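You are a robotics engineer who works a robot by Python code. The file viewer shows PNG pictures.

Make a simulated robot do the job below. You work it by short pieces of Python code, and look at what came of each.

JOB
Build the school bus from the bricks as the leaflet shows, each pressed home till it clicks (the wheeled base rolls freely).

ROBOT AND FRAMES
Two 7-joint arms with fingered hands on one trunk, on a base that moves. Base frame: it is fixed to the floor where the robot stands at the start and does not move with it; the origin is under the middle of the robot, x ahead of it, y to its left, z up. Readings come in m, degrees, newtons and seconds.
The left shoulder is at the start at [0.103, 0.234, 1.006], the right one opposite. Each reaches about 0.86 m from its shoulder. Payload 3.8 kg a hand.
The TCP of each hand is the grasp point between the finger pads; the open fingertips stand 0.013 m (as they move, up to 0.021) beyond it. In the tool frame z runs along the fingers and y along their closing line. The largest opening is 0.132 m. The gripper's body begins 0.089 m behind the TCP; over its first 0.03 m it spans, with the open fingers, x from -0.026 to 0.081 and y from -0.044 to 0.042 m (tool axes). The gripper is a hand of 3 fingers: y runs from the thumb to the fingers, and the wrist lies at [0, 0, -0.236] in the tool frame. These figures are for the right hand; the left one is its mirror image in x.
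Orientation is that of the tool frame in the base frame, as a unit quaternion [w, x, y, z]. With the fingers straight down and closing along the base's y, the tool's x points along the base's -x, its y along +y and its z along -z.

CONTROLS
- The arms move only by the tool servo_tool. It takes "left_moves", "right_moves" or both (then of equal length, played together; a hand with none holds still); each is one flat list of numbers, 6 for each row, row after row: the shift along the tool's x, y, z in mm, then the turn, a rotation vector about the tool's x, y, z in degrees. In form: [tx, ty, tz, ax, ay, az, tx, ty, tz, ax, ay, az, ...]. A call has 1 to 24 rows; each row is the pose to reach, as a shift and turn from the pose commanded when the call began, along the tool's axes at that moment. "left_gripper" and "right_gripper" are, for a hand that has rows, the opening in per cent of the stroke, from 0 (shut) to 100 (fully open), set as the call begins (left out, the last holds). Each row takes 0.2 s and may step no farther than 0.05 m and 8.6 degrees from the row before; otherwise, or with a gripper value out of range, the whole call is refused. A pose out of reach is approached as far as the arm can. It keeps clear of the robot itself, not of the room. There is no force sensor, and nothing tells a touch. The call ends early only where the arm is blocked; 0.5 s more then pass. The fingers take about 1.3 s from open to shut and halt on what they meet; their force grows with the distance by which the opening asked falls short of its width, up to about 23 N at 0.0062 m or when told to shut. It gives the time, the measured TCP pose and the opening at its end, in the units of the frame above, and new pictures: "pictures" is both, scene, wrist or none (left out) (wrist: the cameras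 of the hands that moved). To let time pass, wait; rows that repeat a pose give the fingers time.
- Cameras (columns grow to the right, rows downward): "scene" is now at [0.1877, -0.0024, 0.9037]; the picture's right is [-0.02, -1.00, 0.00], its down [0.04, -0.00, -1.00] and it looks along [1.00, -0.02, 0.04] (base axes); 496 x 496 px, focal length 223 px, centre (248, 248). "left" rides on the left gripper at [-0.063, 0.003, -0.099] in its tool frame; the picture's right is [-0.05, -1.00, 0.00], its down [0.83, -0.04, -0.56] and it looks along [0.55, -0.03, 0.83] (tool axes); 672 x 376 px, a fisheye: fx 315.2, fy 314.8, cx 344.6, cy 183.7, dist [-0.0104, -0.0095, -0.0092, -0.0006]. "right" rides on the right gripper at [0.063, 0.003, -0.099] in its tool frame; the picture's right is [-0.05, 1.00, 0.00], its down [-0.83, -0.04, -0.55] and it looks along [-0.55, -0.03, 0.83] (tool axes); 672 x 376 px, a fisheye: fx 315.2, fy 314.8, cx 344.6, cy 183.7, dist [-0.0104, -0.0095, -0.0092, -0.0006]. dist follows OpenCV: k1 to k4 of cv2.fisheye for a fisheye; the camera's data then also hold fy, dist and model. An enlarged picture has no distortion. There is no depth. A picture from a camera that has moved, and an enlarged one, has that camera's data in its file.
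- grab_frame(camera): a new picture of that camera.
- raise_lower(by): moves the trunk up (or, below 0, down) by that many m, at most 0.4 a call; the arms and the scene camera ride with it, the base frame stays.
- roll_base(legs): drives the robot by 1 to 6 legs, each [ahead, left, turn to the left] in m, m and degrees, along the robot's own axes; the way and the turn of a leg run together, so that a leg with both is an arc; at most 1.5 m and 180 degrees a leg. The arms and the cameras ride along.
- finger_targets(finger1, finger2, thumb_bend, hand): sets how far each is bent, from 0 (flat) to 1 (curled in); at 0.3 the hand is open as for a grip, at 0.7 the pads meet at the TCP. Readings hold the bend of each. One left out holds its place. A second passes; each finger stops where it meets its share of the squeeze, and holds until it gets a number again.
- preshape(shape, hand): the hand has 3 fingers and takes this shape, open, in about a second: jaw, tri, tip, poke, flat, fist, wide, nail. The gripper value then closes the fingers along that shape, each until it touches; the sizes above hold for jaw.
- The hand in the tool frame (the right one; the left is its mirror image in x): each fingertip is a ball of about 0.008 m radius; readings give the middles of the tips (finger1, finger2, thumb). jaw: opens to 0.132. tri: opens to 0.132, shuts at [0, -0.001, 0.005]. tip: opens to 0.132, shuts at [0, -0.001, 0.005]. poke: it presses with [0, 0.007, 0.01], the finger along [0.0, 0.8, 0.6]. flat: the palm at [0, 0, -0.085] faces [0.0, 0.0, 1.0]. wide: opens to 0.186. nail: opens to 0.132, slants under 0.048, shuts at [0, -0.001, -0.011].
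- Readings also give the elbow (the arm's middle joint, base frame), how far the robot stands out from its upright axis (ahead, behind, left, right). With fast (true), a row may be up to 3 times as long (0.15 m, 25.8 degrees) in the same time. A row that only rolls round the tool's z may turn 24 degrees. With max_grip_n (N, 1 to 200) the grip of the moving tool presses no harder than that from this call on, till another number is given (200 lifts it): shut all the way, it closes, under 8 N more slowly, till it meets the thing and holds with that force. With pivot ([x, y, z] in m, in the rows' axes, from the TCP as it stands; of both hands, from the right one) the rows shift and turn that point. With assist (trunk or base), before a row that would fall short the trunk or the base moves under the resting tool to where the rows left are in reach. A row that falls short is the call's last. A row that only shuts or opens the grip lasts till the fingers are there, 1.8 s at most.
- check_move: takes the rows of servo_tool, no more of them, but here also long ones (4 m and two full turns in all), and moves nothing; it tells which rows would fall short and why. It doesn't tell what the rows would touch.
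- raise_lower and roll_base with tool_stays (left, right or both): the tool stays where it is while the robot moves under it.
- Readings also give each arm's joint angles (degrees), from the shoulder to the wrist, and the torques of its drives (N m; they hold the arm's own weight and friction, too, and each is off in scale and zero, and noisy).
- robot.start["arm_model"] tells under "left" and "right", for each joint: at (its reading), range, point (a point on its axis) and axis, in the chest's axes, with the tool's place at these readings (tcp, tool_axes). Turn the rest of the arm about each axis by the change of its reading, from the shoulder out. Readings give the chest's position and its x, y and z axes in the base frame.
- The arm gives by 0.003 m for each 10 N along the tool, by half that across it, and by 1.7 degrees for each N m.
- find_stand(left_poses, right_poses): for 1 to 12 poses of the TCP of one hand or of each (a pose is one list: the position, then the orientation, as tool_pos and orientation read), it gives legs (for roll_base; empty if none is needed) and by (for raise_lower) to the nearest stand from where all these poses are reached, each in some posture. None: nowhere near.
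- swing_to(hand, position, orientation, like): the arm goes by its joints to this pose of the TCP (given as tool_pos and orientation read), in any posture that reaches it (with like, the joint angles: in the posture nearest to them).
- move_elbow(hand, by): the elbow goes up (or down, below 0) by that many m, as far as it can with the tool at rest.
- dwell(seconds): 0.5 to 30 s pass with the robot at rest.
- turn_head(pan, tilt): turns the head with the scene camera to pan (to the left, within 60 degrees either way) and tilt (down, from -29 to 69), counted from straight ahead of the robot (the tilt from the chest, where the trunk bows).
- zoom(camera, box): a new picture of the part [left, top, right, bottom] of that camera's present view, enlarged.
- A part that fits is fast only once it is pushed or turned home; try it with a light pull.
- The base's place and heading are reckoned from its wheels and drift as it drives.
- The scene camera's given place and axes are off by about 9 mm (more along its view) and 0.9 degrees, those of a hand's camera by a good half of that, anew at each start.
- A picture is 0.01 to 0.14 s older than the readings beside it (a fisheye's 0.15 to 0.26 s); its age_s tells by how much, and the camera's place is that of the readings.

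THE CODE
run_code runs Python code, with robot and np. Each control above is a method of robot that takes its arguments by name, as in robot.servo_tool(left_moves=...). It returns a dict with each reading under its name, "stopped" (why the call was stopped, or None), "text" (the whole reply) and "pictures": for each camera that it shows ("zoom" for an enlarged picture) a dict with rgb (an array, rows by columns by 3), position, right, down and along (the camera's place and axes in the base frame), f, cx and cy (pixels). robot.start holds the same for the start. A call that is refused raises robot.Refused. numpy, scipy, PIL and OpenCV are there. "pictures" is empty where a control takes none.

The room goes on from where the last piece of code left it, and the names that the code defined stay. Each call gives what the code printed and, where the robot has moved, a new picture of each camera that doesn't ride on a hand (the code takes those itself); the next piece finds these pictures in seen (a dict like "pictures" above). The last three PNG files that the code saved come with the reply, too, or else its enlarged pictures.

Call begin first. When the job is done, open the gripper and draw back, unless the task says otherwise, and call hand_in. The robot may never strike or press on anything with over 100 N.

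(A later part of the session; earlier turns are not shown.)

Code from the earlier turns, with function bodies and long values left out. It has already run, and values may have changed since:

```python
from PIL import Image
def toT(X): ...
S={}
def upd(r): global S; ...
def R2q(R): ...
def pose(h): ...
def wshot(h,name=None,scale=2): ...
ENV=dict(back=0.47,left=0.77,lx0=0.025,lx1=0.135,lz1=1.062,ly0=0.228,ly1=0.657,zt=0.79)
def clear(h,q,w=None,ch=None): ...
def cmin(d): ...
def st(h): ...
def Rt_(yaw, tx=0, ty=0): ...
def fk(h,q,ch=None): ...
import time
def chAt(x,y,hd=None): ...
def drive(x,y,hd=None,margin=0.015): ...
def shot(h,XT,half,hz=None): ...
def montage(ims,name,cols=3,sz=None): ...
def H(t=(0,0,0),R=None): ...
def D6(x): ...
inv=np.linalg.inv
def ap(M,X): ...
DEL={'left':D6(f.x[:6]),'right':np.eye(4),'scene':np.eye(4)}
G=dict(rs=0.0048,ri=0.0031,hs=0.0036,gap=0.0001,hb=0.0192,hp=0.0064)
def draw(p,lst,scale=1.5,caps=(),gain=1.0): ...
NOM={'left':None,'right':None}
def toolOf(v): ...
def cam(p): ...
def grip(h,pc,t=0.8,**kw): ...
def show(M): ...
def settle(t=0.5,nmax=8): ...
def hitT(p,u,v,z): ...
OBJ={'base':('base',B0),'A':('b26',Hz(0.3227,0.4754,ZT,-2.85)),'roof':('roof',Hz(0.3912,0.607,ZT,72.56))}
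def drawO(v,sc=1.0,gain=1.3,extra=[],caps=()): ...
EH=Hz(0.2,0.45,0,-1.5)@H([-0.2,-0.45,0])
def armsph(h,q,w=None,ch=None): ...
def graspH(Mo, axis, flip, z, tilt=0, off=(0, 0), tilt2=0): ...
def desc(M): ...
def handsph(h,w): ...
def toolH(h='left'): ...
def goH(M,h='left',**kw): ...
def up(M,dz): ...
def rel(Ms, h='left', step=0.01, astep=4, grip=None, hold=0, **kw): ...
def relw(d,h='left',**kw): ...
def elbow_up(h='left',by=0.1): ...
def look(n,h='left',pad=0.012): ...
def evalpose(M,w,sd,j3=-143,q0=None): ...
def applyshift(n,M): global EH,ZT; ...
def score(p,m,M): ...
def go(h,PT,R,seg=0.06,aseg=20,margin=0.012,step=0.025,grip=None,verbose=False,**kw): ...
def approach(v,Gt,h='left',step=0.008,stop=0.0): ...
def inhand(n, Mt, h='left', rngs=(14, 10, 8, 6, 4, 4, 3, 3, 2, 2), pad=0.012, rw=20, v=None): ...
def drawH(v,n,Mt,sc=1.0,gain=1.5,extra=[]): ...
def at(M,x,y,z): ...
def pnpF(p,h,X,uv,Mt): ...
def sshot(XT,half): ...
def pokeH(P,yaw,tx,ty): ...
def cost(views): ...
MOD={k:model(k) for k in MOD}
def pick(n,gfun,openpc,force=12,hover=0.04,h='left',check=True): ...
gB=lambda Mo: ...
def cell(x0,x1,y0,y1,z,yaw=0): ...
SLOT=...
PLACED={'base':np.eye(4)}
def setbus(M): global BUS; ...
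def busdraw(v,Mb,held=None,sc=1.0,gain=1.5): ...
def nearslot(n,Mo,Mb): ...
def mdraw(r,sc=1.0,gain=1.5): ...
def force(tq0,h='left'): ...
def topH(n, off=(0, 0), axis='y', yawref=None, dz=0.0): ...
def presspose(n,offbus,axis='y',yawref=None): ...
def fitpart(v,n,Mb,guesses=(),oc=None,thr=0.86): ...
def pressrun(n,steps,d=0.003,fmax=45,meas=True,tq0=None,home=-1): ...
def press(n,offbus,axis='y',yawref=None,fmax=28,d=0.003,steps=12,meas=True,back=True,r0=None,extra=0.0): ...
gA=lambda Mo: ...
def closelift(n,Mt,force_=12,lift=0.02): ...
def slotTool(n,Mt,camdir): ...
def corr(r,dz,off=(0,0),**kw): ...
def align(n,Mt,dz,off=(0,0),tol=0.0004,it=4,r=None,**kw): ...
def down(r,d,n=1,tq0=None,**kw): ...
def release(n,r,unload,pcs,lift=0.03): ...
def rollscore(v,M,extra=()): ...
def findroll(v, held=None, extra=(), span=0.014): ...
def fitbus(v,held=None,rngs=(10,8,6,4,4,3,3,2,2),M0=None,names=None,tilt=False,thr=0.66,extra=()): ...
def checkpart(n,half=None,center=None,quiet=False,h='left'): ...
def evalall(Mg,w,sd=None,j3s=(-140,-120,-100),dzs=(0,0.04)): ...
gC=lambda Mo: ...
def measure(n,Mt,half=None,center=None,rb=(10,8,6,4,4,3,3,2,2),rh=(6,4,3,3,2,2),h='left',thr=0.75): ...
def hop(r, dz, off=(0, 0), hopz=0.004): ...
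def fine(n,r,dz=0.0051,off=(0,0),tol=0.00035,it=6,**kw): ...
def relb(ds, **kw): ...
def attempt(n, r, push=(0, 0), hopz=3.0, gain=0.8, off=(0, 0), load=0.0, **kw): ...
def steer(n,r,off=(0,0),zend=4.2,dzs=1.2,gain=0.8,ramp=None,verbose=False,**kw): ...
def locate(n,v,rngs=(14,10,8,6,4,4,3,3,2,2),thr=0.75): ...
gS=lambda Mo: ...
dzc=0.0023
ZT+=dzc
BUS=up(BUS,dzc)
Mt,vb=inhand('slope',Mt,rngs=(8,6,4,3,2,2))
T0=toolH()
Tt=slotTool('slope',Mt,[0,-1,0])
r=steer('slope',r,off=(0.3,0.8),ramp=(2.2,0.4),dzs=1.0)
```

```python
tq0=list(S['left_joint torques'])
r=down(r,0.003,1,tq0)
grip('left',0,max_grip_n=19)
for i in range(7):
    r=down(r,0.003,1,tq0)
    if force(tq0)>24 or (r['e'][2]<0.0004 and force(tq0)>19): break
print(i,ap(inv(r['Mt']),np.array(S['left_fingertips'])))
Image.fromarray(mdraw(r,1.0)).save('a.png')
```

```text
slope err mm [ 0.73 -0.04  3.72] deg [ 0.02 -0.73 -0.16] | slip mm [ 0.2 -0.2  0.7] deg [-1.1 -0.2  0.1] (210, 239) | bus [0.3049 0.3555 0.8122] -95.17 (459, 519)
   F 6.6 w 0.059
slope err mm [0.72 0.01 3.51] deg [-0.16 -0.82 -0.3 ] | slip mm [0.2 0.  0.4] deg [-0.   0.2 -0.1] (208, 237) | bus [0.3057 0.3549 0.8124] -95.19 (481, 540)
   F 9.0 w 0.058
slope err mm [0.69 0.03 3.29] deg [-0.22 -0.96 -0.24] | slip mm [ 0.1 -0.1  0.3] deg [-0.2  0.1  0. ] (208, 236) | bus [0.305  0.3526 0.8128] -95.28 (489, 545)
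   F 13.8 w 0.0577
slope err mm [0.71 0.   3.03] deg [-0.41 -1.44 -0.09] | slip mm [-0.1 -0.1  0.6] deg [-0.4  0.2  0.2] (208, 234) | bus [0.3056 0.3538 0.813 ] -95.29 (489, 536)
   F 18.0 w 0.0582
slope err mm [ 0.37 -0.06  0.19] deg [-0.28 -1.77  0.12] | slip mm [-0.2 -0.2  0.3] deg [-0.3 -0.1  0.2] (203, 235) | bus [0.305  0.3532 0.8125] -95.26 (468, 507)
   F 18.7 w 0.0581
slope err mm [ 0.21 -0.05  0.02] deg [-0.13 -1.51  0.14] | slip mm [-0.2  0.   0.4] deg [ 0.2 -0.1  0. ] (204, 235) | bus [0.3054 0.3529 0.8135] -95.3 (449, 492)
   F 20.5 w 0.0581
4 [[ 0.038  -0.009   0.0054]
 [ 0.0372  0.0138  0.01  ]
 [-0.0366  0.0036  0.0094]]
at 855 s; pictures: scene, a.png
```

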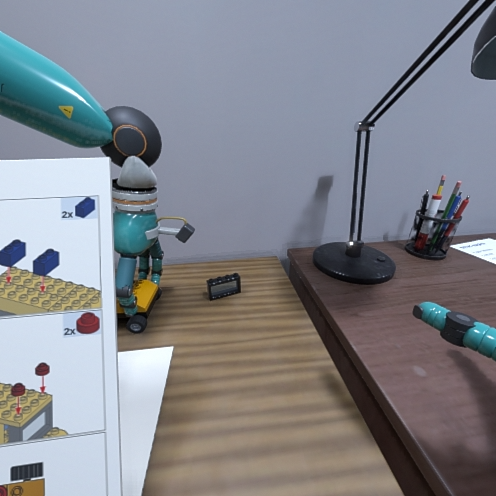

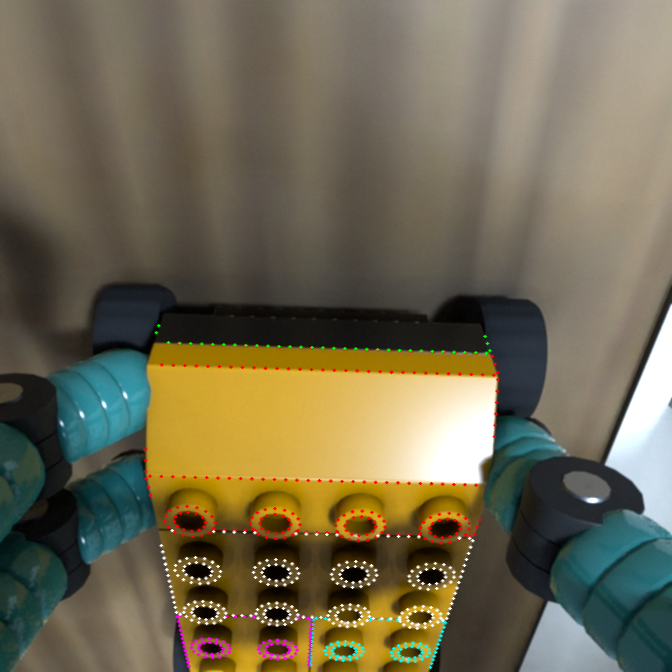

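```python
T0=toolOf(r['v']);Pv=r['Mb']@H([0.048,0,0])
Mrel=inv(T0)@up(Pv@D6([0,0,0,0,np.radians(2),0])@inv(Pv)@T0,-0.002)
rel(Mrel,step=0.001,astep=0.7);settle();r=measure('slope',r['Mt']);print(force(tq0))
r=release('slope',r,0.014,(52,62))
print(go('left',[0.345,0.30,0.865],Rt_(-5,-10,0),aseg=25));settle();st('left')
r=checkpart('slope');z=shot('left',ap(BUS,np.array([[0.055,0.032,0.008]]))[0],0.03,0.012)
montage([mdraw(r),np.clip(z['rgb']*1.5,0,255).astype(np.uint8)],'m.png',2)
```

```text
slope err mm [ 0.26 -0.02  0.13] deg [-0.15 -1.48  0.22] | slip mm [-0.1 -0.2  1.7] deg [-1.7  0.1  0.1] (202, 236) | bus [0.3054 0.3525 0.8133] -95.24 (440, 490)
23.5
slope err mm [0.19 0.   0.07] deg [ 0.06 -1.52 -0.09] | slip mm [ 0.6  0.1 -1.5] deg [-0.2 -0.3 -0.4] (199, 235) | bus [0.3043 0.3546 0.813 ] -95.39 (530, 591)
slope seat(bus axes) mm [ 0.3   0.01 -0.06] deg [-0.12 -2.25  0.11] (218, 264) | bus [0.3053 0.3557 0.8129] -95.42 (345, 375)
True
left T [0.346  0.2998 0.8667] z [-0.166  0.002 -0.986] yaw -5.4 elb [0.194 0.5   1.213] w 0.0817 q [93.6, 59.4, -99.9, 75.3, -68.0, 72.4, -46.1] ('back', 0.026)
slope seat(bus axes) mm [-0.02 -0.55 -0.48] deg [-0.15  0.42 -0.07] (206, 257) | bus [0.3062 0.3561 0.8121] -95.37 (401, 467)
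at 874 s; pictures: scene, m.png
```

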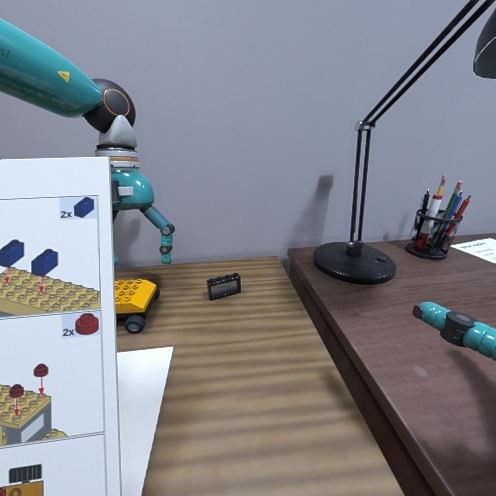

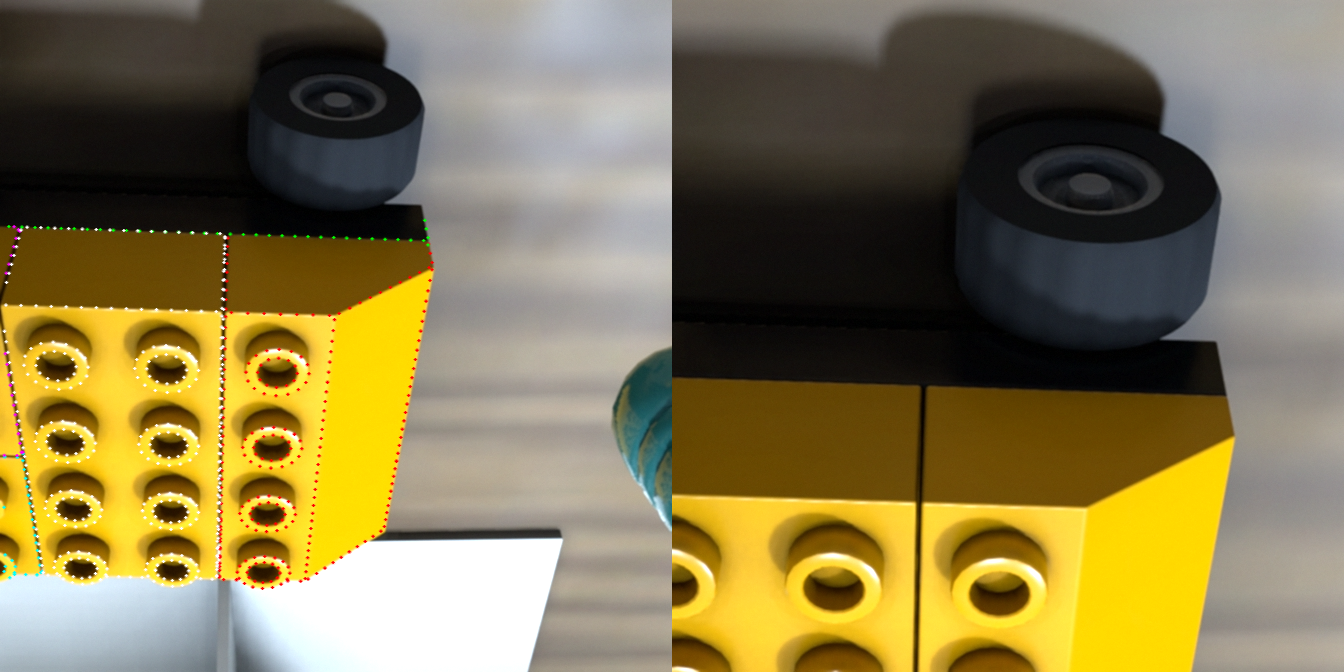

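```python
PLACED['slope']=SLOT['slope'];setbus(BUS)
relw([0,0,0.03],step=0.01);settle()
def handclear(M,w):
    global armsph
    old=armsph
    def a2(h,q,w=None,ch=None):
        Hs=handsph('left',w);Hs[:,:3]=ap(inv(EH)@M,Hs[:,:3]);return Hs
    armsph=a2
    try: d=clear('left',None,w)
    finally: armsph=old
    return d
for n in('S2','S1'):
    out=[]
    for axis in('y','x'):
      for flip in(1,-1):
        for tilt in range(-50,51,5):
            if axis=='y' and abs(tilt)>15: continue
            for t2 in((-15,-10,-5,0,5,10,15) if axis=='y' else (-5,0,5)):
                Mg=graspH(OBJ[n][1],axis,flip,0.013,tilt,tilt2=t2);w=0.026 if axis=='y' else 0.04
                c=cmin(handclear(Mg,w));out.append((c[1],c[0],axis,flip,tilt,t2,Mg[:3,2].round(2),(-Mg[:3,0]).round(2)))
    out.sort(key=lambda o:-o[0]);print(n,show(OBJ[n][1]))
    for o in [o for o in out if o[2]=='y'][:8]+[o for o in out if o[2]=='x'][:3]:print('  ',o)
```

```text
S2 xyz [0.0264 0.7183 0.7801] yaw 98.98 tilt(zaxis) [0. 0.]
   (0.029, 'frame', 'y', -1, 15, -15, array([ 0.21,  0.29, -0.93]), array([ 0.22, -0.94, -0.25]))
   (0.027, 'frame', 'y', -1, 15, -10, array([ 0.13,  0.28, -0.95]), array([ 0.2 , -0.95, -0.25]))
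   (0.026, 'frame', 'y', -1, 15, -5, array([ 0.04,  0.27, -0.96]), array([ 0.17, -0.95, -0.26]))
   (0.02, 'leaf', 'y', -1, 15, 0, array([-0.04,  0.26, -0.97]), array([ 0.15, -0.95, -0.26]))
   (0.018, 'frame', 'y', -1, 10, -15, array([ 0.22,  0.21, -0.95]), array([ 0.2 , -0.97, -0.17]))
   (0.018, 'leaf', 'y', -1, 10, 5, array([-0.11,  0.16, -0.98]), array([ 0.14, -0.98, -0.17]))
   (0.016, 'frame', 'y', -1, 10, -10, array([ 0.14,  0.2 , -0.97]), array([ 0.18, -0.97, -0.17]))
   (0.016, 'frame', 'y', -1, 10, 0, array([-0.03,  0.17, -0.98]), array([ 0.15, -0.97, -0.17]))
   (0.001, 'left', 'x', -1, -5, 5, array([-0.1 ,  0.07, -0.99]), array([-0.98, -0.16,  0.09]))
   (-0.0, 'left', 'x', -1, -10, 5, array([-0.18,  0.06, -0.98]), array([-0.97, -0.17,  0.17]))
   (-0.0, 'frame', 'x', -1, 0, 5, array([-0.01,  0.09, -1.  ]), array([-0.99, -0.16, -0.  ]))
S1 xyz [0.1033 0.7044 0.7801] yaw 87.13 tilt(zaxis) [0. 0.]
   (0.002, 'leaf', 'y', -1, 0, -15, array([ 0.26, -0.01, -0.97]), array([-0.05, -1.  , -0.  ]))
   (0.001, 'left', 'y', 1, -10, 15, array([ 0.26,  0.16, -0.95]), array([0.  , 0.99, 0.17]))
   (-0.001, 'left', 'y', -1, -5, -15, array([ 0.25, -0.1 , -0.96]), array([-0.07, -0.99,  0.08]))
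   (-0.002, 'leaf', 'y', 1, -10, 10, array([ 0.18,  0.16, -0.97]), array([0.02, 0.99, 0.17]))
   (-0.002, 'leaf', 'y', -1, -5, -10, array([ 0.17, -0.1 , -0.98]), array([-0.06, -0.99,  0.09]))
   (-0.002, 'leaf', 'y', -1, 5, -15, array([ 0.26,  0.07, -0.96]), array([-0.03, -1.  , -0.08]))
   (-0.005, 'leaf', 'y', -1, 0, -10, array([ 0.17, -0.01, -0.98]), array([-0.05, -1.  , -0.  ]))
   (-0.005, 'leaf', 'y', -1, 0, 15, array([-0.26,  0.01, -0.97]), array([-0.05, -1.  , -0.  ]))
   (0.012, 'left', 'x', 1, 35, -5, array([-0.57,  0.1 , -0.82]), array([ 0.82,  0.01, -0.57]))
   (0.012, 'left', 'x', 1, 40, -5, array([-0.64,  0.1 , -0.76]), array([ 0.77,  0.02, -0.64]))
   (0.012, 'left', 'x', 1, 45, -5, array([-0.7,  0.1, -0.7]), array([ 0.71,  0.03, -0.7 ]))
at 876 s; pictures: scene
```

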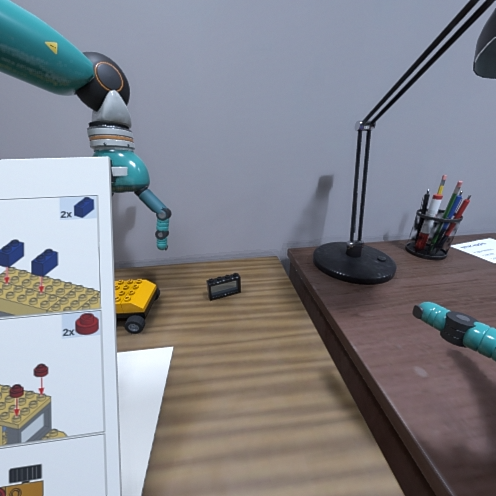

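```python
gS2=lambda Mo:graspH(Mo,'y',-1,0.0125,12,tilt2=-6)
gS1=lambda Mo:graspH(Mo,'y',-1,0.0148,1,tilt2=-22)
G2=gS2(OBJ['S2'][1]);G1=gS1(OBJ['S1'][1])
for M in(G2,G1): print(desc(M),{k:round(float(x),3) for k,x in handclear(M,0.028).items()})
out=[];t=time.time()
for x in(-0.50,-0.44,-0.38):
  for y in(0.15,0.22,0.29):
    for hd in(-15,0,15):
      for j3 in(-120,-90):
        sd=(x,y,hd);a=[evalpose(M,0.028,sd,j3,q0=[90,70,j3,80,-70,60,-150]) for M in(G2,G1,H([-0.03,0,0.05])@G1,up(G2,0.06))]
        out.append((min(o[0] for o in a),sd,j3,[o[:2] for o in a],a[0][2].round(0),a[1][2].round(0)))
out.sort(key=lambda o:-o[0])
for o in out[:12]:print(o)
print(time.time()-t)
```

```text
p [0.0261 0.7172 0.7975] z [ 0.07  0.22 -0.97] cam side [ 0.17 -0.96 -0.21] {'back': 0.406, 'left': 0.029, 'frame': 0.019, 'handle': 0.076, 'leaf': 0.03, 'lamp': 0.691, 'table': 0.084}
p [0.1015 0.7044 0.7995] z [ 0.37 -0.   -0.93] cam side [-0.04 -1.   -0.02] {'back': 0.349, 'left': 0.013, 'frame': 0.017, 'handle': 0.07, 'leaf': 0.011, 'lamp': 0.71, 'table': 0.094}
(-0.012, (-0.5, 0.22, -15), -90, [(0.004, 'left'), (-0.01, 'handle'), (-0.012, 'left'), (-0.003, 'left')], array([  64.,   92.,  -90.,   85.,  -93.,   53., -143.]), array([  61.,   91.,  -90.,   77.,  -77.,   30., -170.]))
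(-0.021, (-0.44, 0.22, -15), -120, [(-0.003, 'left'), (-0.005, 'left'), (-0.021, 'left'), (-0.014, 'left')], array([  84.,   99., -120.,   99.,  -97.,   44., -134.]), array([  81.,   98., -120.,   91.,  -83.,   19., -159.]))
(-0.021, (-0.44, 0.22, 0), -120, [(0.003, 'left'), (-0.001, 'left'), (-0.021, 'left'), (-0.006, 'left')], array([  92.,   76., -120.,   87.,  -90.,   48., -139.]), array([  89.,   76., -120.,   80.,  -75.,   24., -166.]))
(-0.021, (-0.38, 0.22, 15), -120, [(0.001, 'left'), (-0.003, 'left'), (-0.021, 'left'), (-0.004, 'left')], array([  97.,   62., -120.,   86.,  -91.,   49., -139.]), array([  94.,   62., -120.,   79.,  -77.,   26., -166.]))
(-0.023, (-0.44, 0.22, -15), -90, [(-0.015, 'left'), (-0.016, 'left'), (-0.023, 'left'), (-0.019, 'left')], array([  59.,  100.,  -90.,   99.,  -99.,   50., -135.]), array([  56.,  100.,  -90.,   92.,  -88.,   24., -158.]))
(-0.026, (-0.38, 0.22, -15), -90, [(-0.025, 'left'), (-0.026, 'left'), (-0.024, 'left'), (-0.025, 'left')], array([  53.,  107.,  -90.,  111., -106.,   45., -127.]), array([  50.,  107.,  -90.,  104., -102.,   19., -144.]))
(-0.032, (-0.38, 0.22, -15), -120, [(-0.021, 'left'), (-0.022, 'left'), (-0.032, 'left'), (-0.03, 'left')], array([  81.,  107., -120.,  110., -107.,   44., -126.]), array([  78.,  107., -120.,  103., -103.,   17., -143.]))
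(-0.037, (-0.44, 0.22, 0), -90, [(-0.019, 'left'), (-0.021, 'left'), (-0.037, 'left'), (-0.025, 'left')], array([  72.,   79.,  -90.,   87., -100.,   60., -140.]), array([  70.,   79.,  -90.,   80.,  -89.,   36., -163.]))
(-0.041, (-0.38, 0.22, 0), -120, [(-0.024, 'left'), (-0.027, 'left'), (-0.041, 'left'), (-0.03, 'left')], array([  91.,   85., -120.,  101., -101.,   48., -130.]), array([  88.,   86., -120.,   94.,  -94.,   23., -151.]))
(-0.041, (-0.38, 0.22, 15), -90, [(-0.023, 'left'), (-0.026, 'handle'), (-0.041, 'left'), (-0.029, 'left')], array([  78.,   66.,  -90.,   87., -104.,   64., -142.]), array([  77.,   66.,  -90.,   79.,  -94.,   40., -164.]))
(-0.048, (-0.44, 0.29, 15), -120, [(-0.016, 'left'), (-0.024, 'left'), (-0.048, 'left'), (-0.022, 'left')], array([  99.,   48., -120.,   77.,  -85.,   52., -137.]), array([  96.,   50., -120.,   71.,  -76.,   29., -159.]))
(-0.049, (-0.5, 0.29, 0), -120, [(-0.015, 'left'), (-0.023, 'left'), (-0.049, 'left'), (-0.025, 'left')], array([  95.,   63., -120.,   78.,  -84.,   51., -137.]), array([  92.,   64., -120.,   72.,  -74.,   28., -159.]))
1.9467616081237793
at 876 s; pictures: none, as the robot has not moved
```

```python
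out=[];t=time.time()
for x in(-0.46,-0.40,-0.34,-0.28):
  for y in(0.02,0.08,0.14,0.19):
    for hd in(-15,0,15,30):
     for wc in([-70,50,-150],[110,-50,20]):
      for j3 in(-125,-100):
        sd=(x,y,hd)
        if x>-0.3 and y<0.1: continue
        a=[evalpose(M,0.028,sd,j3,q0=[90,70,j3,80,*wc]) for M in(G2,G1,H([-0.03,0,0.05])@G1,up(G2,0.06))]
        A_=[]
        if min(o[0] for o in a)>0:
            ch=chAt(*sd);am=min(float((ENV['left']-armsph('left',o[2],0.028,ch)[:13,1]-armsph('left',o[2],0.028,ch)[:13,3]).min()) for o in a)
            out.append((min(o[0] for o in a),round(am,3),sd,j3,[o[:2] for o in a],a[0][2].round(0),a[1][2].round(0)))
out.sort(key=lambda o:-(o[0]+0.2*min(o[1],0.04)))
for o in out[:16]:print(o)
print(time.time()-t)
```

```text
(0.008, 0.055, (-0.46, 0.08, -15), -100, [(0.019, 'frame'), (0.011, 'leaf'), (0.008, 'frame'), (0.019, 'frame')], array([  60.,   97., -100.,   69.,  109.,  -43.,    7.]), array([  56.,   92., -100.,   55.,  153.,  -33.,  -42.]))
(0.008, 0.057, (-0.46, 0.08, 0), -125, [(0.019, 'frame'), (0.011, 'leaf'), (0.008, 'frame'), (0.019, 'frame')], array([  85.,   72., -125.,   54.,  121.,  -45.,    1.]), array([  79.,   66., -125.,   36.,  164.,  -40.,  -45.]))
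(0.008, 0.053, (-0.46, 0.08, 0), -100, [(0.019, 'frame'), (0.011, 'leaf'), (0.008, 'frame'), (0.019, 'frame')], array([  74.,   75., -100.,   54.,  103.,  -53.,    5.]), array([  71.,   69., -100.,   36.,  139.,  -43.,  -37.]))
(0.008, 0.04, (-0.46, 0.14, -15), -125, [(0.019, 'frame'), (0.011, 'leaf'), (0.008, 'frame'), (0.019, 'frame')], array([  83.,   97., -125.,   81.,  102.,  -39.,   23.]), array([  78.,   94., -125.,   71.,  148.,  -22.,  -30.]))
(0.008, 0.05, (-0.46, 0.14, 15), -125, [(0.019, 'frame'), (0.011, 'leaf'), (0.008, 'frame'), (0.019, 'frame')], array([  92.,   47., -125.,   45.,  120.,  -51.,    5.]), array([  84.,   40., -125.,   20.,  157.,  -47.,  -37.]))
(0.008, 0.064, (-0.4, 0.02, 0), -100, [(0.019, 'frame'), (0.011, 'leaf'), (0.008, 'frame'), (0.019, 'frame')], array([  69.,   83., -100.,   56.,  108.,  -49.,   -4.]), array([  65.,   75., -100.,   36.,  149.,  -45.,  -49.]))
(0.008, 0.053, (-0.4, 0.08, -15), -100, [(0.019, 'frame'), (0.011, 'leaf'), (0.008, 'frame'), (0.019, 'frame')], array([  55.,  105., -100.,   83.,  104.,  -36.,   13.]), array([  51.,  101., -100.,   71.,  156.,  -24.,  -45.]))
(0.008, 0.05, (-0.4, 0.08, 0), -125, [(0.019, 'frame'), (0.011, 'leaf'), (0.008, 'frame'), (0.019, 'frame')], array([  87.,   83., -125.,   72.,  107.,  -41.,   11.]), array([  82.,   80., -125.,   60.,  154.,  -29.,  -40.]))
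(0.008, 0.056, (-0.4, 0.08, 15), -125, [(0.019, 'frame'), (0.011, 'leaf'), (0.008, 'frame'), (0.019, 'frame')], array([  91.,   58., -125.,   53.,  117.,  -47.,    2.]), array([  85.,   53., -125.,   34.,  158.,  -41.,  -43.]))
(0.008, 0.053, (-0.4, 0.08, 15), -100, [(0.019, 'frame'), (0.011, 'leaf'), (0.008, 'frame'), (0.019, 'frame')], array([  81.,   62., -100.,   53.,   98.,  -56.,    5.]), array([  78.,   55., -100.,   35.,  131.,  -45.,  -35.]))
(0.008, 0.06, (-0.34, 0.02, 0), -100, [(0.019, 'frame'), (0.011, 'leaf'), (0.008, 'frame'), (0.019, 'frame')], array([  65.,   93., -100.,   71.,  103.,  -43.,    2.]), array([  62.,   88., -100.,   57.,  147.,  -35.,  -47.]))
(0.008, 0.063, (-0.34, 0.02, 15), -100, [(0.019, 'frame'), (0.011, 'leaf'), (0.008, 'frame'), (0.019, 'frame')], array([  77.,   70., -100.,   55.,  101.,  -52.,   -3.]), array([  74.,   62., -100.,   34.,  139.,  -47.,  -46.]))
(0.008, 0.047, (-0.34, 0.08, 0), -125, [(0.019, 'frame'), (0.011, 'leaf'), (0.008, 'frame'), (0.019, 'frame')], array([  87.,   93., -125.,   85.,   96.,  -38.,   19.]), array([  83.,   90., -125.,   75.,  145.,  -23.,  -37.]))
(0.008, 0.045, (-0.34, 0.08, 0), -100, [(0.019, 'frame'), (0.01, 'handle'), (0.008, 'frame'), (0.019, 'frame')], array([  68.,   96., -100.,   86.,   90.,  -45.,   19.]), array([  66.,   93., -100.,   75.,  127.,  -27.,  -25.]))
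(0.008, 0.05, (-0.34, 0.08, 15), -125, [(0.019, 'frame'), (0.011, 'leaf'), (0.008, 'frame'), (0.019, 'frame')], array([  93.,   70., -125.,   72.,  105.,  -42.,   12.]), array([  89.,   67., -125.,   59.,  147.,  -30.,  -37.]))
(0.008, 0.06, (-0.34, 0.08, 30), -125, [(0.019, 'frame'), (0.011, 'leaf'), (0.008, 'frame'), (0.019, 'frame')], array([  94.,   43., -125.,   48.,  119.,  -48.,   -3.]), array([  87.,   35., -125.,   22.,  159.,  -48.,  -47.]))
13.949580192565918
at 876 s; pictures: none, as the robot has not moved
```

```python
print(go('left',[0.33,0.36,1.0],Rt_(-40)));elbow_up()
print(go('left',[0.30,0.38,1.13],Rt_(-80)));st('left');print(S['trunk travel left (down, up)'])
drive(-0.62,0.10);st('left');st('right')
drive(-0.66,0.08,2);st('left');st('right')
```

```text
True
left T [0.3293 0.3591 1.0011] z [ 0.002 -0.002 -1.   ] yaw -40.0 elb [0.125 0.525 1.38 ] w 0.0817 q [136.8, 67.7, -145.6, 95.3, -49.9, 57.4, -86.7] ('back', 0.076)
True
left T [0.2993 0.3823 1.1297] z [ 0.  0. -1.] yaw -79.8 elb [0.089 0.597 1.368] w 0.0817 q [141.5, 84.1, -121.5, 97.0, -59.4, 87.0, -119.3] ('leaf', 0.104)
[-0.472, 0.01]
at [-0.6239  0.0958] -20.4
left T [-0.0876  0.266   1.1291] z [-0.004  0.002 -1.   ] yaw -79.5 elb [-0.295  0.479  1.367] w 0.0817 q [141.5, 84.1, -121.5, 97.0, -59.4, 87.0, -119.1] ('leaf', 0.207)
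right T [-0.3017 -0.2077  0.9202] z [ 0.99  -0.026 -0.14 ] yaw 178.1 elb [-0.826 -0.238  0.891] w 0.132 q [-11.2, 26.7, -16.7, 138.1, -3.4, -27.4, 114.3] ('table', 0.38)
at [-0.6587  0.0759] 2.3000000000000007
left T [-0.2307  0.4427  1.1292] z [-0.002  0.001 -1.   ] yaw -56.6 elb [-0.507  0.557  1.367] w 0.0817 q [141.5, 84.1, -121.5, 97.0, -59.4, 87.0, -119.2] ('left', 0.162)
right T [-0.2469 -0.0763  0.9202] z [ 0.923  0.36  -0.14 ] yaw -159.1 elb [-0.718 -0.306  0.888] w 0.132 q [-11.2, 26.7, -16.7, 138.1, -3.4, -27.4, 114.3] ('table', 0.319)
at 891 s; pictures: scene
```

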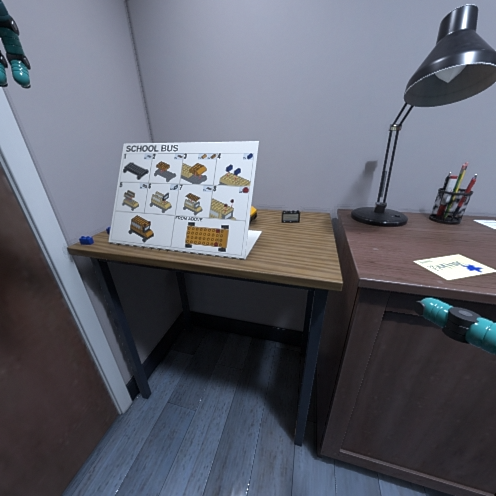

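```python
def swingq(h,q):
    _,tcp,Rt,_=fk(h,q);print('to',toT(tcp),cmin(clear(h,q)))
    q0=np.array(S[h+'_joint angles']);cm=min((cmin(clear(h,q0+(np.array(q)-q0)*t)) for t in np.linspace(0,1,12)),key=lambda c:c[1]);print('path',cm)
    if cm[1]<0.05: return False
    upd(robot.swing_to(hand=h,position=tcp.tolist(),orientation=R2q(Rt),like=[float(a) for a in q]));st(h);return True
swingq('left',[100,60,-110,80,-40,25,-100])
swingq('left',[100,60,-110,80,110,-35,50])
```

```text
to [-0.0368  0.2763  0.9115] ('leaf', 0.073)
path ('leaf', 0.073)
left T [-0.0361  0.2748  0.9111] z [ 0.405 -0.502 -0.764] yaw -23.2 elb [-0.374  0.508  1.228] w 0.0817 q [98.7, 60.3, -108.1, 79.8, -42.0, 25.9, -98.9] ('leaf', 0.073)
to [-0.0486  0.338   0.879 ] ('leaf', 0.066)
path ('leaf', 0.024)
at 893 s; pictures: scene
```

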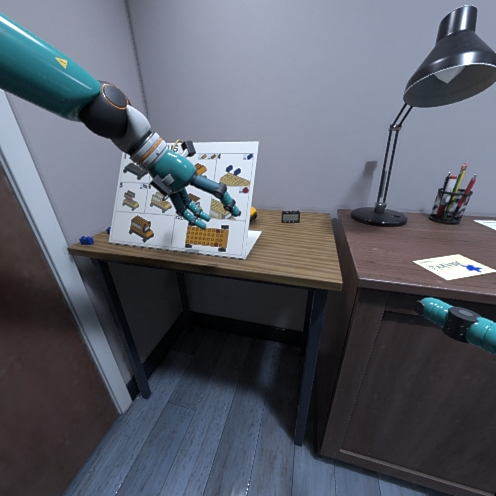

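```python
drive(-0.82,0.08)
swingq('left',[100,60,-110,80,110,-35,50])
wl=wshot('left')
```

```text
at [-0.8226  0.0758] 2.200000000000003
to [-0.2139  0.3417  0.8781] ('leaf', 0.208)
path ('leaf', 0.173)
left T [-0.2147  0.3416  0.8788] z [ 0.358 -0.232 -0.905] yaw -67.2 elb [-0.539  0.514  1.219] w 0.0817 q [96.7, 60.8, -104.6, 80.2, 105.7, -37.6, 51.7] ('left', 0.209)
at 899 s; pictures: scene
```

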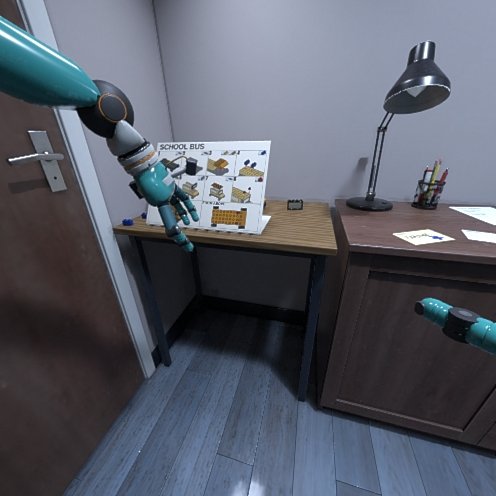

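```python
print(goH(at(G2,-0.47,0.57,0.91)));st('left')
drive(-0.40,0.08);st('left');st('right');settle()
z=shot('left',[0.06,0.70,0.80],0.09,0.03);wl=wshot('left','wl.png');wl.update(h='left',tcp=pose('left'),tips=np.array(S['left_fingertips']))
Image.fromarray(drawO(z,1.4)).save('a.png')
```

```text
True
left T [-0.4706  0.5696  0.9106] z [ 0.071  0.214 -0.974] yaw -81.0 elb [-0.732  0.621  1.28 ] w 0.0817 q [106.8, 100.9, -117.9, 117.0, 82.0, -64.8, 45.0] ('left', 0.106)
at [-0.4011  0.087 ] 2.5
left T [-0.0429  0.5793  0.9106] z [ 0.063  0.221 -0.973] yaw -81.1 elb [-0.303  0.633  1.278] w 0.0817 q [106.8, 100.5, -117.9, 116.9, 82.0, -65.4, 45.2] ('leaf', 0.074)
right T [ 0.0146 -0.0639  0.9207] z [ 0.922  0.361 -0.14 ] yaw -159.0 elb [-0.458 -0.293  0.89 ] w 0.132 q [-11.5, 26.6, -16.9, 137.5, -3.4, -27.1, 114.3] ('table', 0.112)
at 911 s; pictures: scene, wl.png, a.png
```

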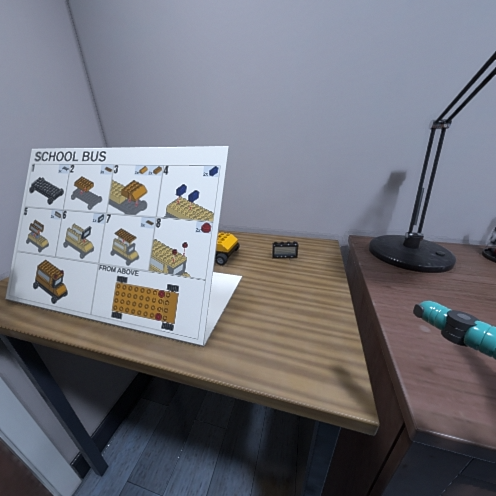

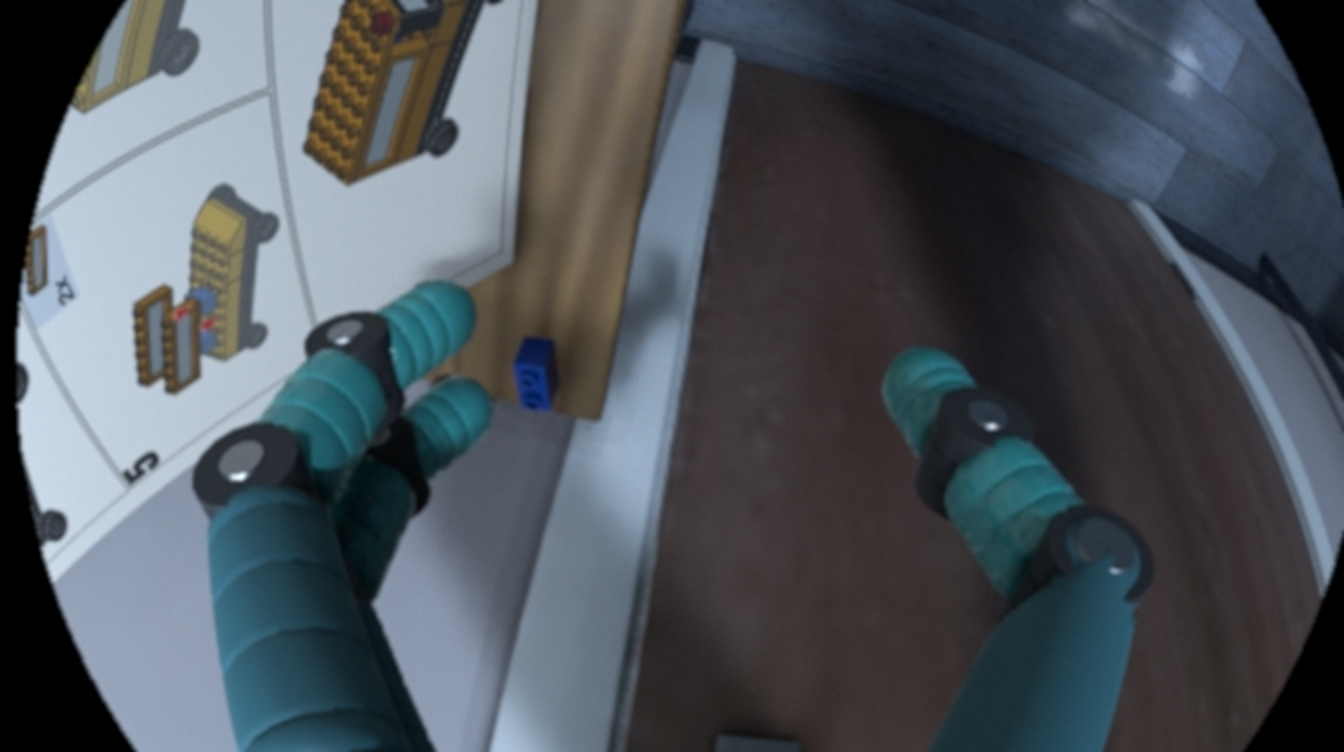

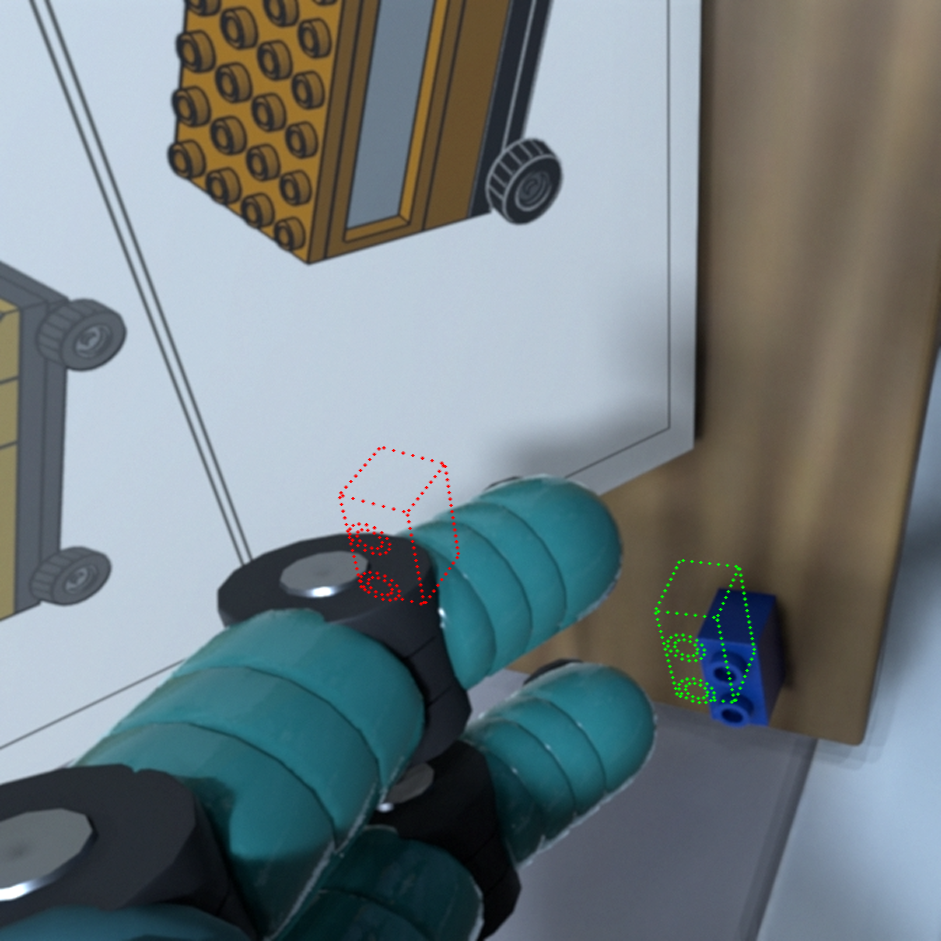

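```python
print(OBJ.keys()); print({k:type(v) for k,v in OBJ.items()})
print(st('left'))
```

```text
dict_keys(['base', 'A', 'roof', 'W1', 'K', 'W2', 'S1', 'S2', 'B', 'R1', 'R2', 'slope', 'C'])
{'base': <class 'tuple'>, 'A': <class 'tuple'>, 'roof': <class 'tuple'>, 'W1': <class 'tuple'>, 'K': <class 'tuple'>, 'W2': <class 'tuple'>, 'S1': <class 'tuple'>, 'S2': <class 'tuple'>, 'B': <class 'tuple'>, 'R1': <class 'tuple'>, 'R2': <class 'tuple'>, 'slope': <class 'tuple'>, 'C': <class 'tuple'>}
left T [-0.0431  0.5793  0.9108] z [ 0.063  0.221 -0.973] yaw -81.1 elb [-0.305  0.629  1.281] w 0.0817 q [106.8, 100.5, -117.9, 116.9, 82.0, -65.4, 45.2] ('leaf', 0.074)
None
at 911 s; pictures: none, as the robot has not moved
```

```python
for n in OBJ: print(n,OBJ[n][0],show(OBJ[n][1]))
for n in SLOT: print('slot',n,show(SLOT[n]) if hasattr(SLOT[n],'shape') else SLOT[n])
for n in PLACED: print('placed',n,show(PLACED[n]))
print(show(BUS))
print(MOD.keys()); print(type(MOD['seat']) if 'seat' in MOD else None)
```

```text
base base xyz [0.3062 0.3561 0.8117] yaw -95.37 tilt(zaxis) [0. 0.]
A b26 xyz [0.3251 0.3865 0.8117] yaw -95.37 tilt(zaxis) [0. 0.]
roof roof xyz [0.3914 0.6058 0.7801] yaw 72.51 tilt(zaxis) [0. 0.]
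W1 win6 xyz [0.308  0.5819 0.7801] yaw 79.65 tilt(zaxis) [0. 0.]
K win4 xyz [0.3306 0.1494 0.7801] yaw 104.36 tilt(zaxis) [0. 0.]
W2 win6 xyz [0.395  0.7275 0.7801] yaw -0.44 tilt(zaxis) [0. 0.]
S1 b12 xyz [0.1033 0.7044 0.7801] yaw 87.13 tilt(zaxis) [0. 0.]
S2 b12 xyz [0.0264 0.7183 0.7801] yaw 98.98 tilt(zaxis) [0. 0.]
B b26 xyz [0.2932 0.3895 0.8117] yaw -95.37 tilt(zaxis) [0. 0.]
R1 red xyz [0.2664 0.6034 0.7801] yaw 17.17 tilt(zaxis) [0. 0.]
R2 red xyz [0.4272 0.4987 0.7801] yaw -9.97 tilt(zaxis) [0. 0.]
slope slope xyz [0.3002 0.2924 0.8117] yaw -5.37 tilt(zaxis) [0. 0.]
C b24 xyz [0.3032 0.3243 0.8117] yaw 174.63 tilt(zaxis) [0. 0.]
slot B xyz [-0.032 -0.016  0.   ] yaw 0.00 tilt(zaxis) [0. 0.]
slot A xyz [-0.032  0.016  0.   ] yaw 0.00 tilt(zaxis) [0. 0.]
slot C xyz [0.032 0.    0.   ] yaw 90.00 tilt(zaxis) [0. 0.]
slot slope xyz [0.064 0.    0.   ] yaw 90.00 tilt(zaxis) [0. 0.]
slot S1 xyz [-0.056   0.      0.0192] yaw 90.00 tilt(zaxis) [0. 0.]
slot S2 xyz [-0.008   0.      0.0192] yaw 90.00 tilt(zaxis) [0. 0.]
slot W1 xyz [-0.032  -0.024   0.0192] yaw 0.00 tilt(zaxis) [0. 0.]
slot W2 xyz [-0.032   0.024   0.0192] yaw 0.00 tilt(zaxis) [0. 0.]
slot K xyz [0.04   0.     0.0192] yaw 90.00 tilt(zaxis) [0. 0.]
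slot roof xyz [-0.016   0.      0.0576] yaw 0.00 tilt(zaxis) [0. 0.]
slot R1 xyz [ 0.04  -0.024  0.064] yaw 0.00 tilt(zaxis) [0. 0.]
slot R2 xyz [0.04  0.024 0.064] yaw 0.00 tilt(zaxis) [0. 0.]
placed base xyz [0. 0. 0.] yaw 0.00 tilt(zaxis) [0. 0.]
placed B xyz [-0.032 -0.016  0.   ] yaw 0.00 tilt(zaxis) [0. 0.]
placed A xyz [-0.032  0.016  0.   ] yaw 0.00 tilt(zaxis) [0. 0.]
placed C xyz [0.032 0.    0.   ] yaw -90.00 tilt(zaxis) [0. 0.]
placed slope xyz [0.064 0.    0.   ] yaw 90.00 tilt(zaxis) [0. 0.]
xyz [0.3062 0.3561 0.8117] yaw -95.37 tilt(zaxis) [0. 0.]
dict_keys(['base', 'b26', 'b24', 'slope', 'b12', 'win6', 'win4', 'roof', 'red'])
None
at 911 s; pictures: none, as the robot has not moved
```

```python
print(EH.round(4)); print(ENV); print(G)
v=shot('left',[0.05,0.70,0.79],0.10,0.02)
print(v['rgb'].shape)
Image.fromarray(drawO(v,1.5)).save('a.png')
p=wshot('left','b.png')
```

```text
[[ 0.9996  0.027   0.     -0.012 ]
 [-0.027   0.9996  0.      0.0045]
 [ 0.      0.      1.      0.    ]
 [ 0.      0.      0.      1.    ]]
{'back': 0.483, 'left': 0.773, 'lx0': 0.028, 'lx1': 0.178, 'lz1': 1.04, 'ly0': 0.231, 'ly1': 0.654, 'zt': 0.7801}
{'rs': 0.00463, 'ri': 0.0029, 'hs': 0.0041, 'gap': 0.0002, 'hb': 0.0191, 'hp': 0.0064, 'hl': 0.0064}
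(672, 672, 3)
at 911 s; pictures: a.png, b.png
```

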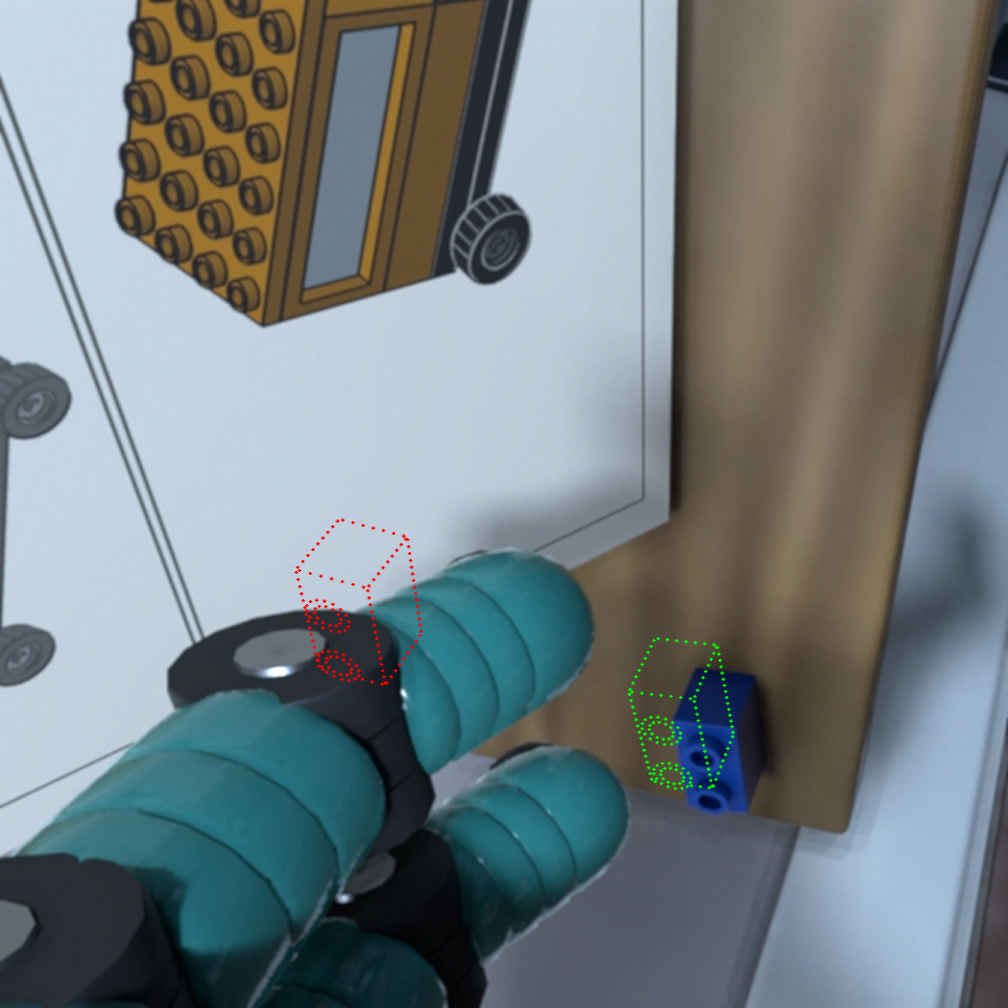

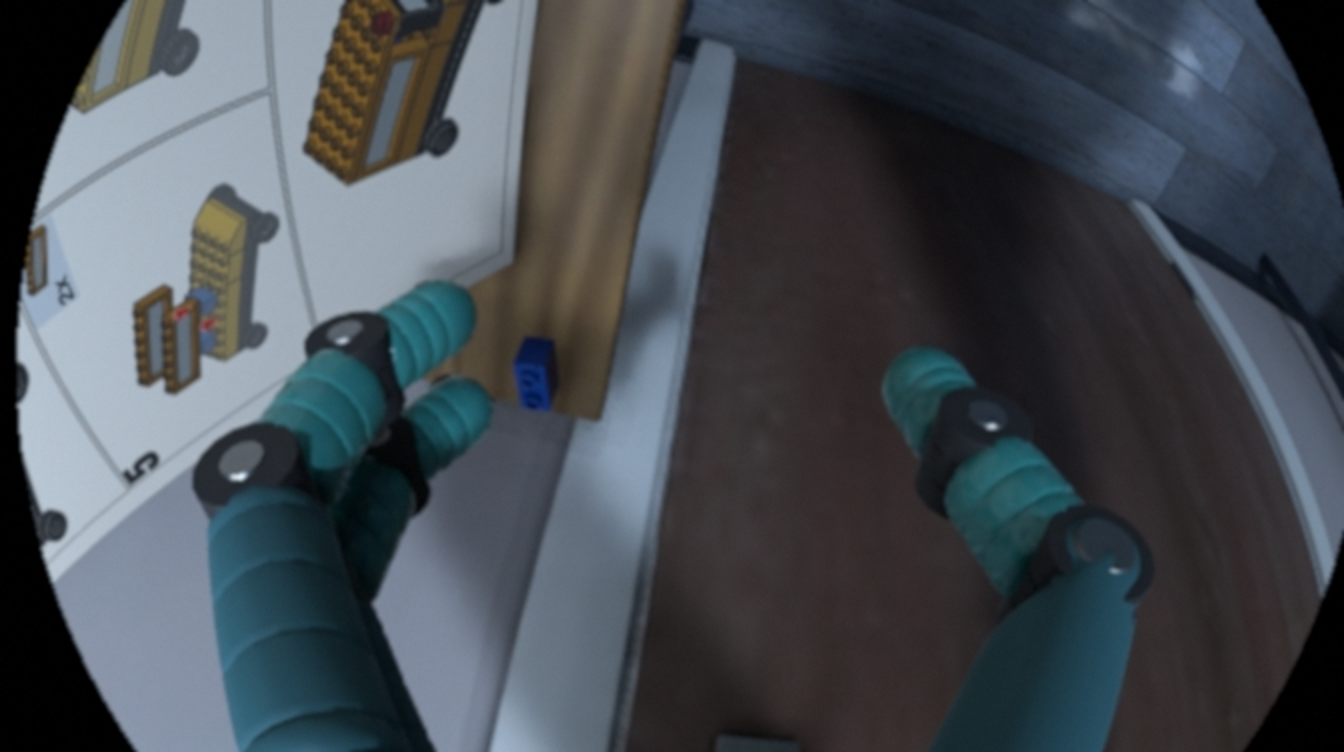

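```python
zs=ZT+0.0232
a=hitT(v,703/1.5,755/1.5,zs);b=hitT(v,712/1.5,800/1.5,zs);print(a,b)
c=(a+b)/2
M0=OBJ['S2'][1].copy();old=M0.copy();M0[:2,3]=c[:2]
OBJ['S2']=('b12',M0)
v2=look('S2');M=locate('S2',v2)
OBJ['S2']=('b12',old)
# leaflet corner & table corner
print('leaf corner',hitT(v,668/1.5,520/1.5,ZT+0.002),'edge far',hitT(v,678/1.5,5/1.5,ZT+0.002),'table corner',hitT(v,848/1.5,833/1.5,ZT),'table front edge',hitT(v,990/1.5,10/1.5,ZT),hitT(v,930/1.5,400/1.5,ZT))
print('model leaf corner',ap(EH,np.array([[ENV['lx0'],ENV['ly1'],ZT],[ENV['lx0'],0.45,ZT]])))
Image.fromarray(draw(v2,[(MOD['b12'],inv(cam(v2))@M)],1.2,gain=1.6)).save('a.png')
```

```text
[0.0177 0.7158 0.8033] [0.0152 0.7322 0.8033]
S2 xyz [0.017  0.7262 0.7793] yaw 97.39 tilt(zaxis) [0. 0.] shift mm [ 0.6  2.2 -0.8] [(119, 146)]
leaf corner [0.0324 0.6646 0.7821] edge far [0.0297 0.5603 0.7821] table corner [-0.0176  0.7636  0.7801] table front edge [-0.0193  0.5501  0.7801] [-0.0201  0.6208  0.7801]
model leaf corner [[0.0336 0.6575 0.7801]
 [0.0281 0.4536 0.7801]]
at 911 s; pictures: a.png
```

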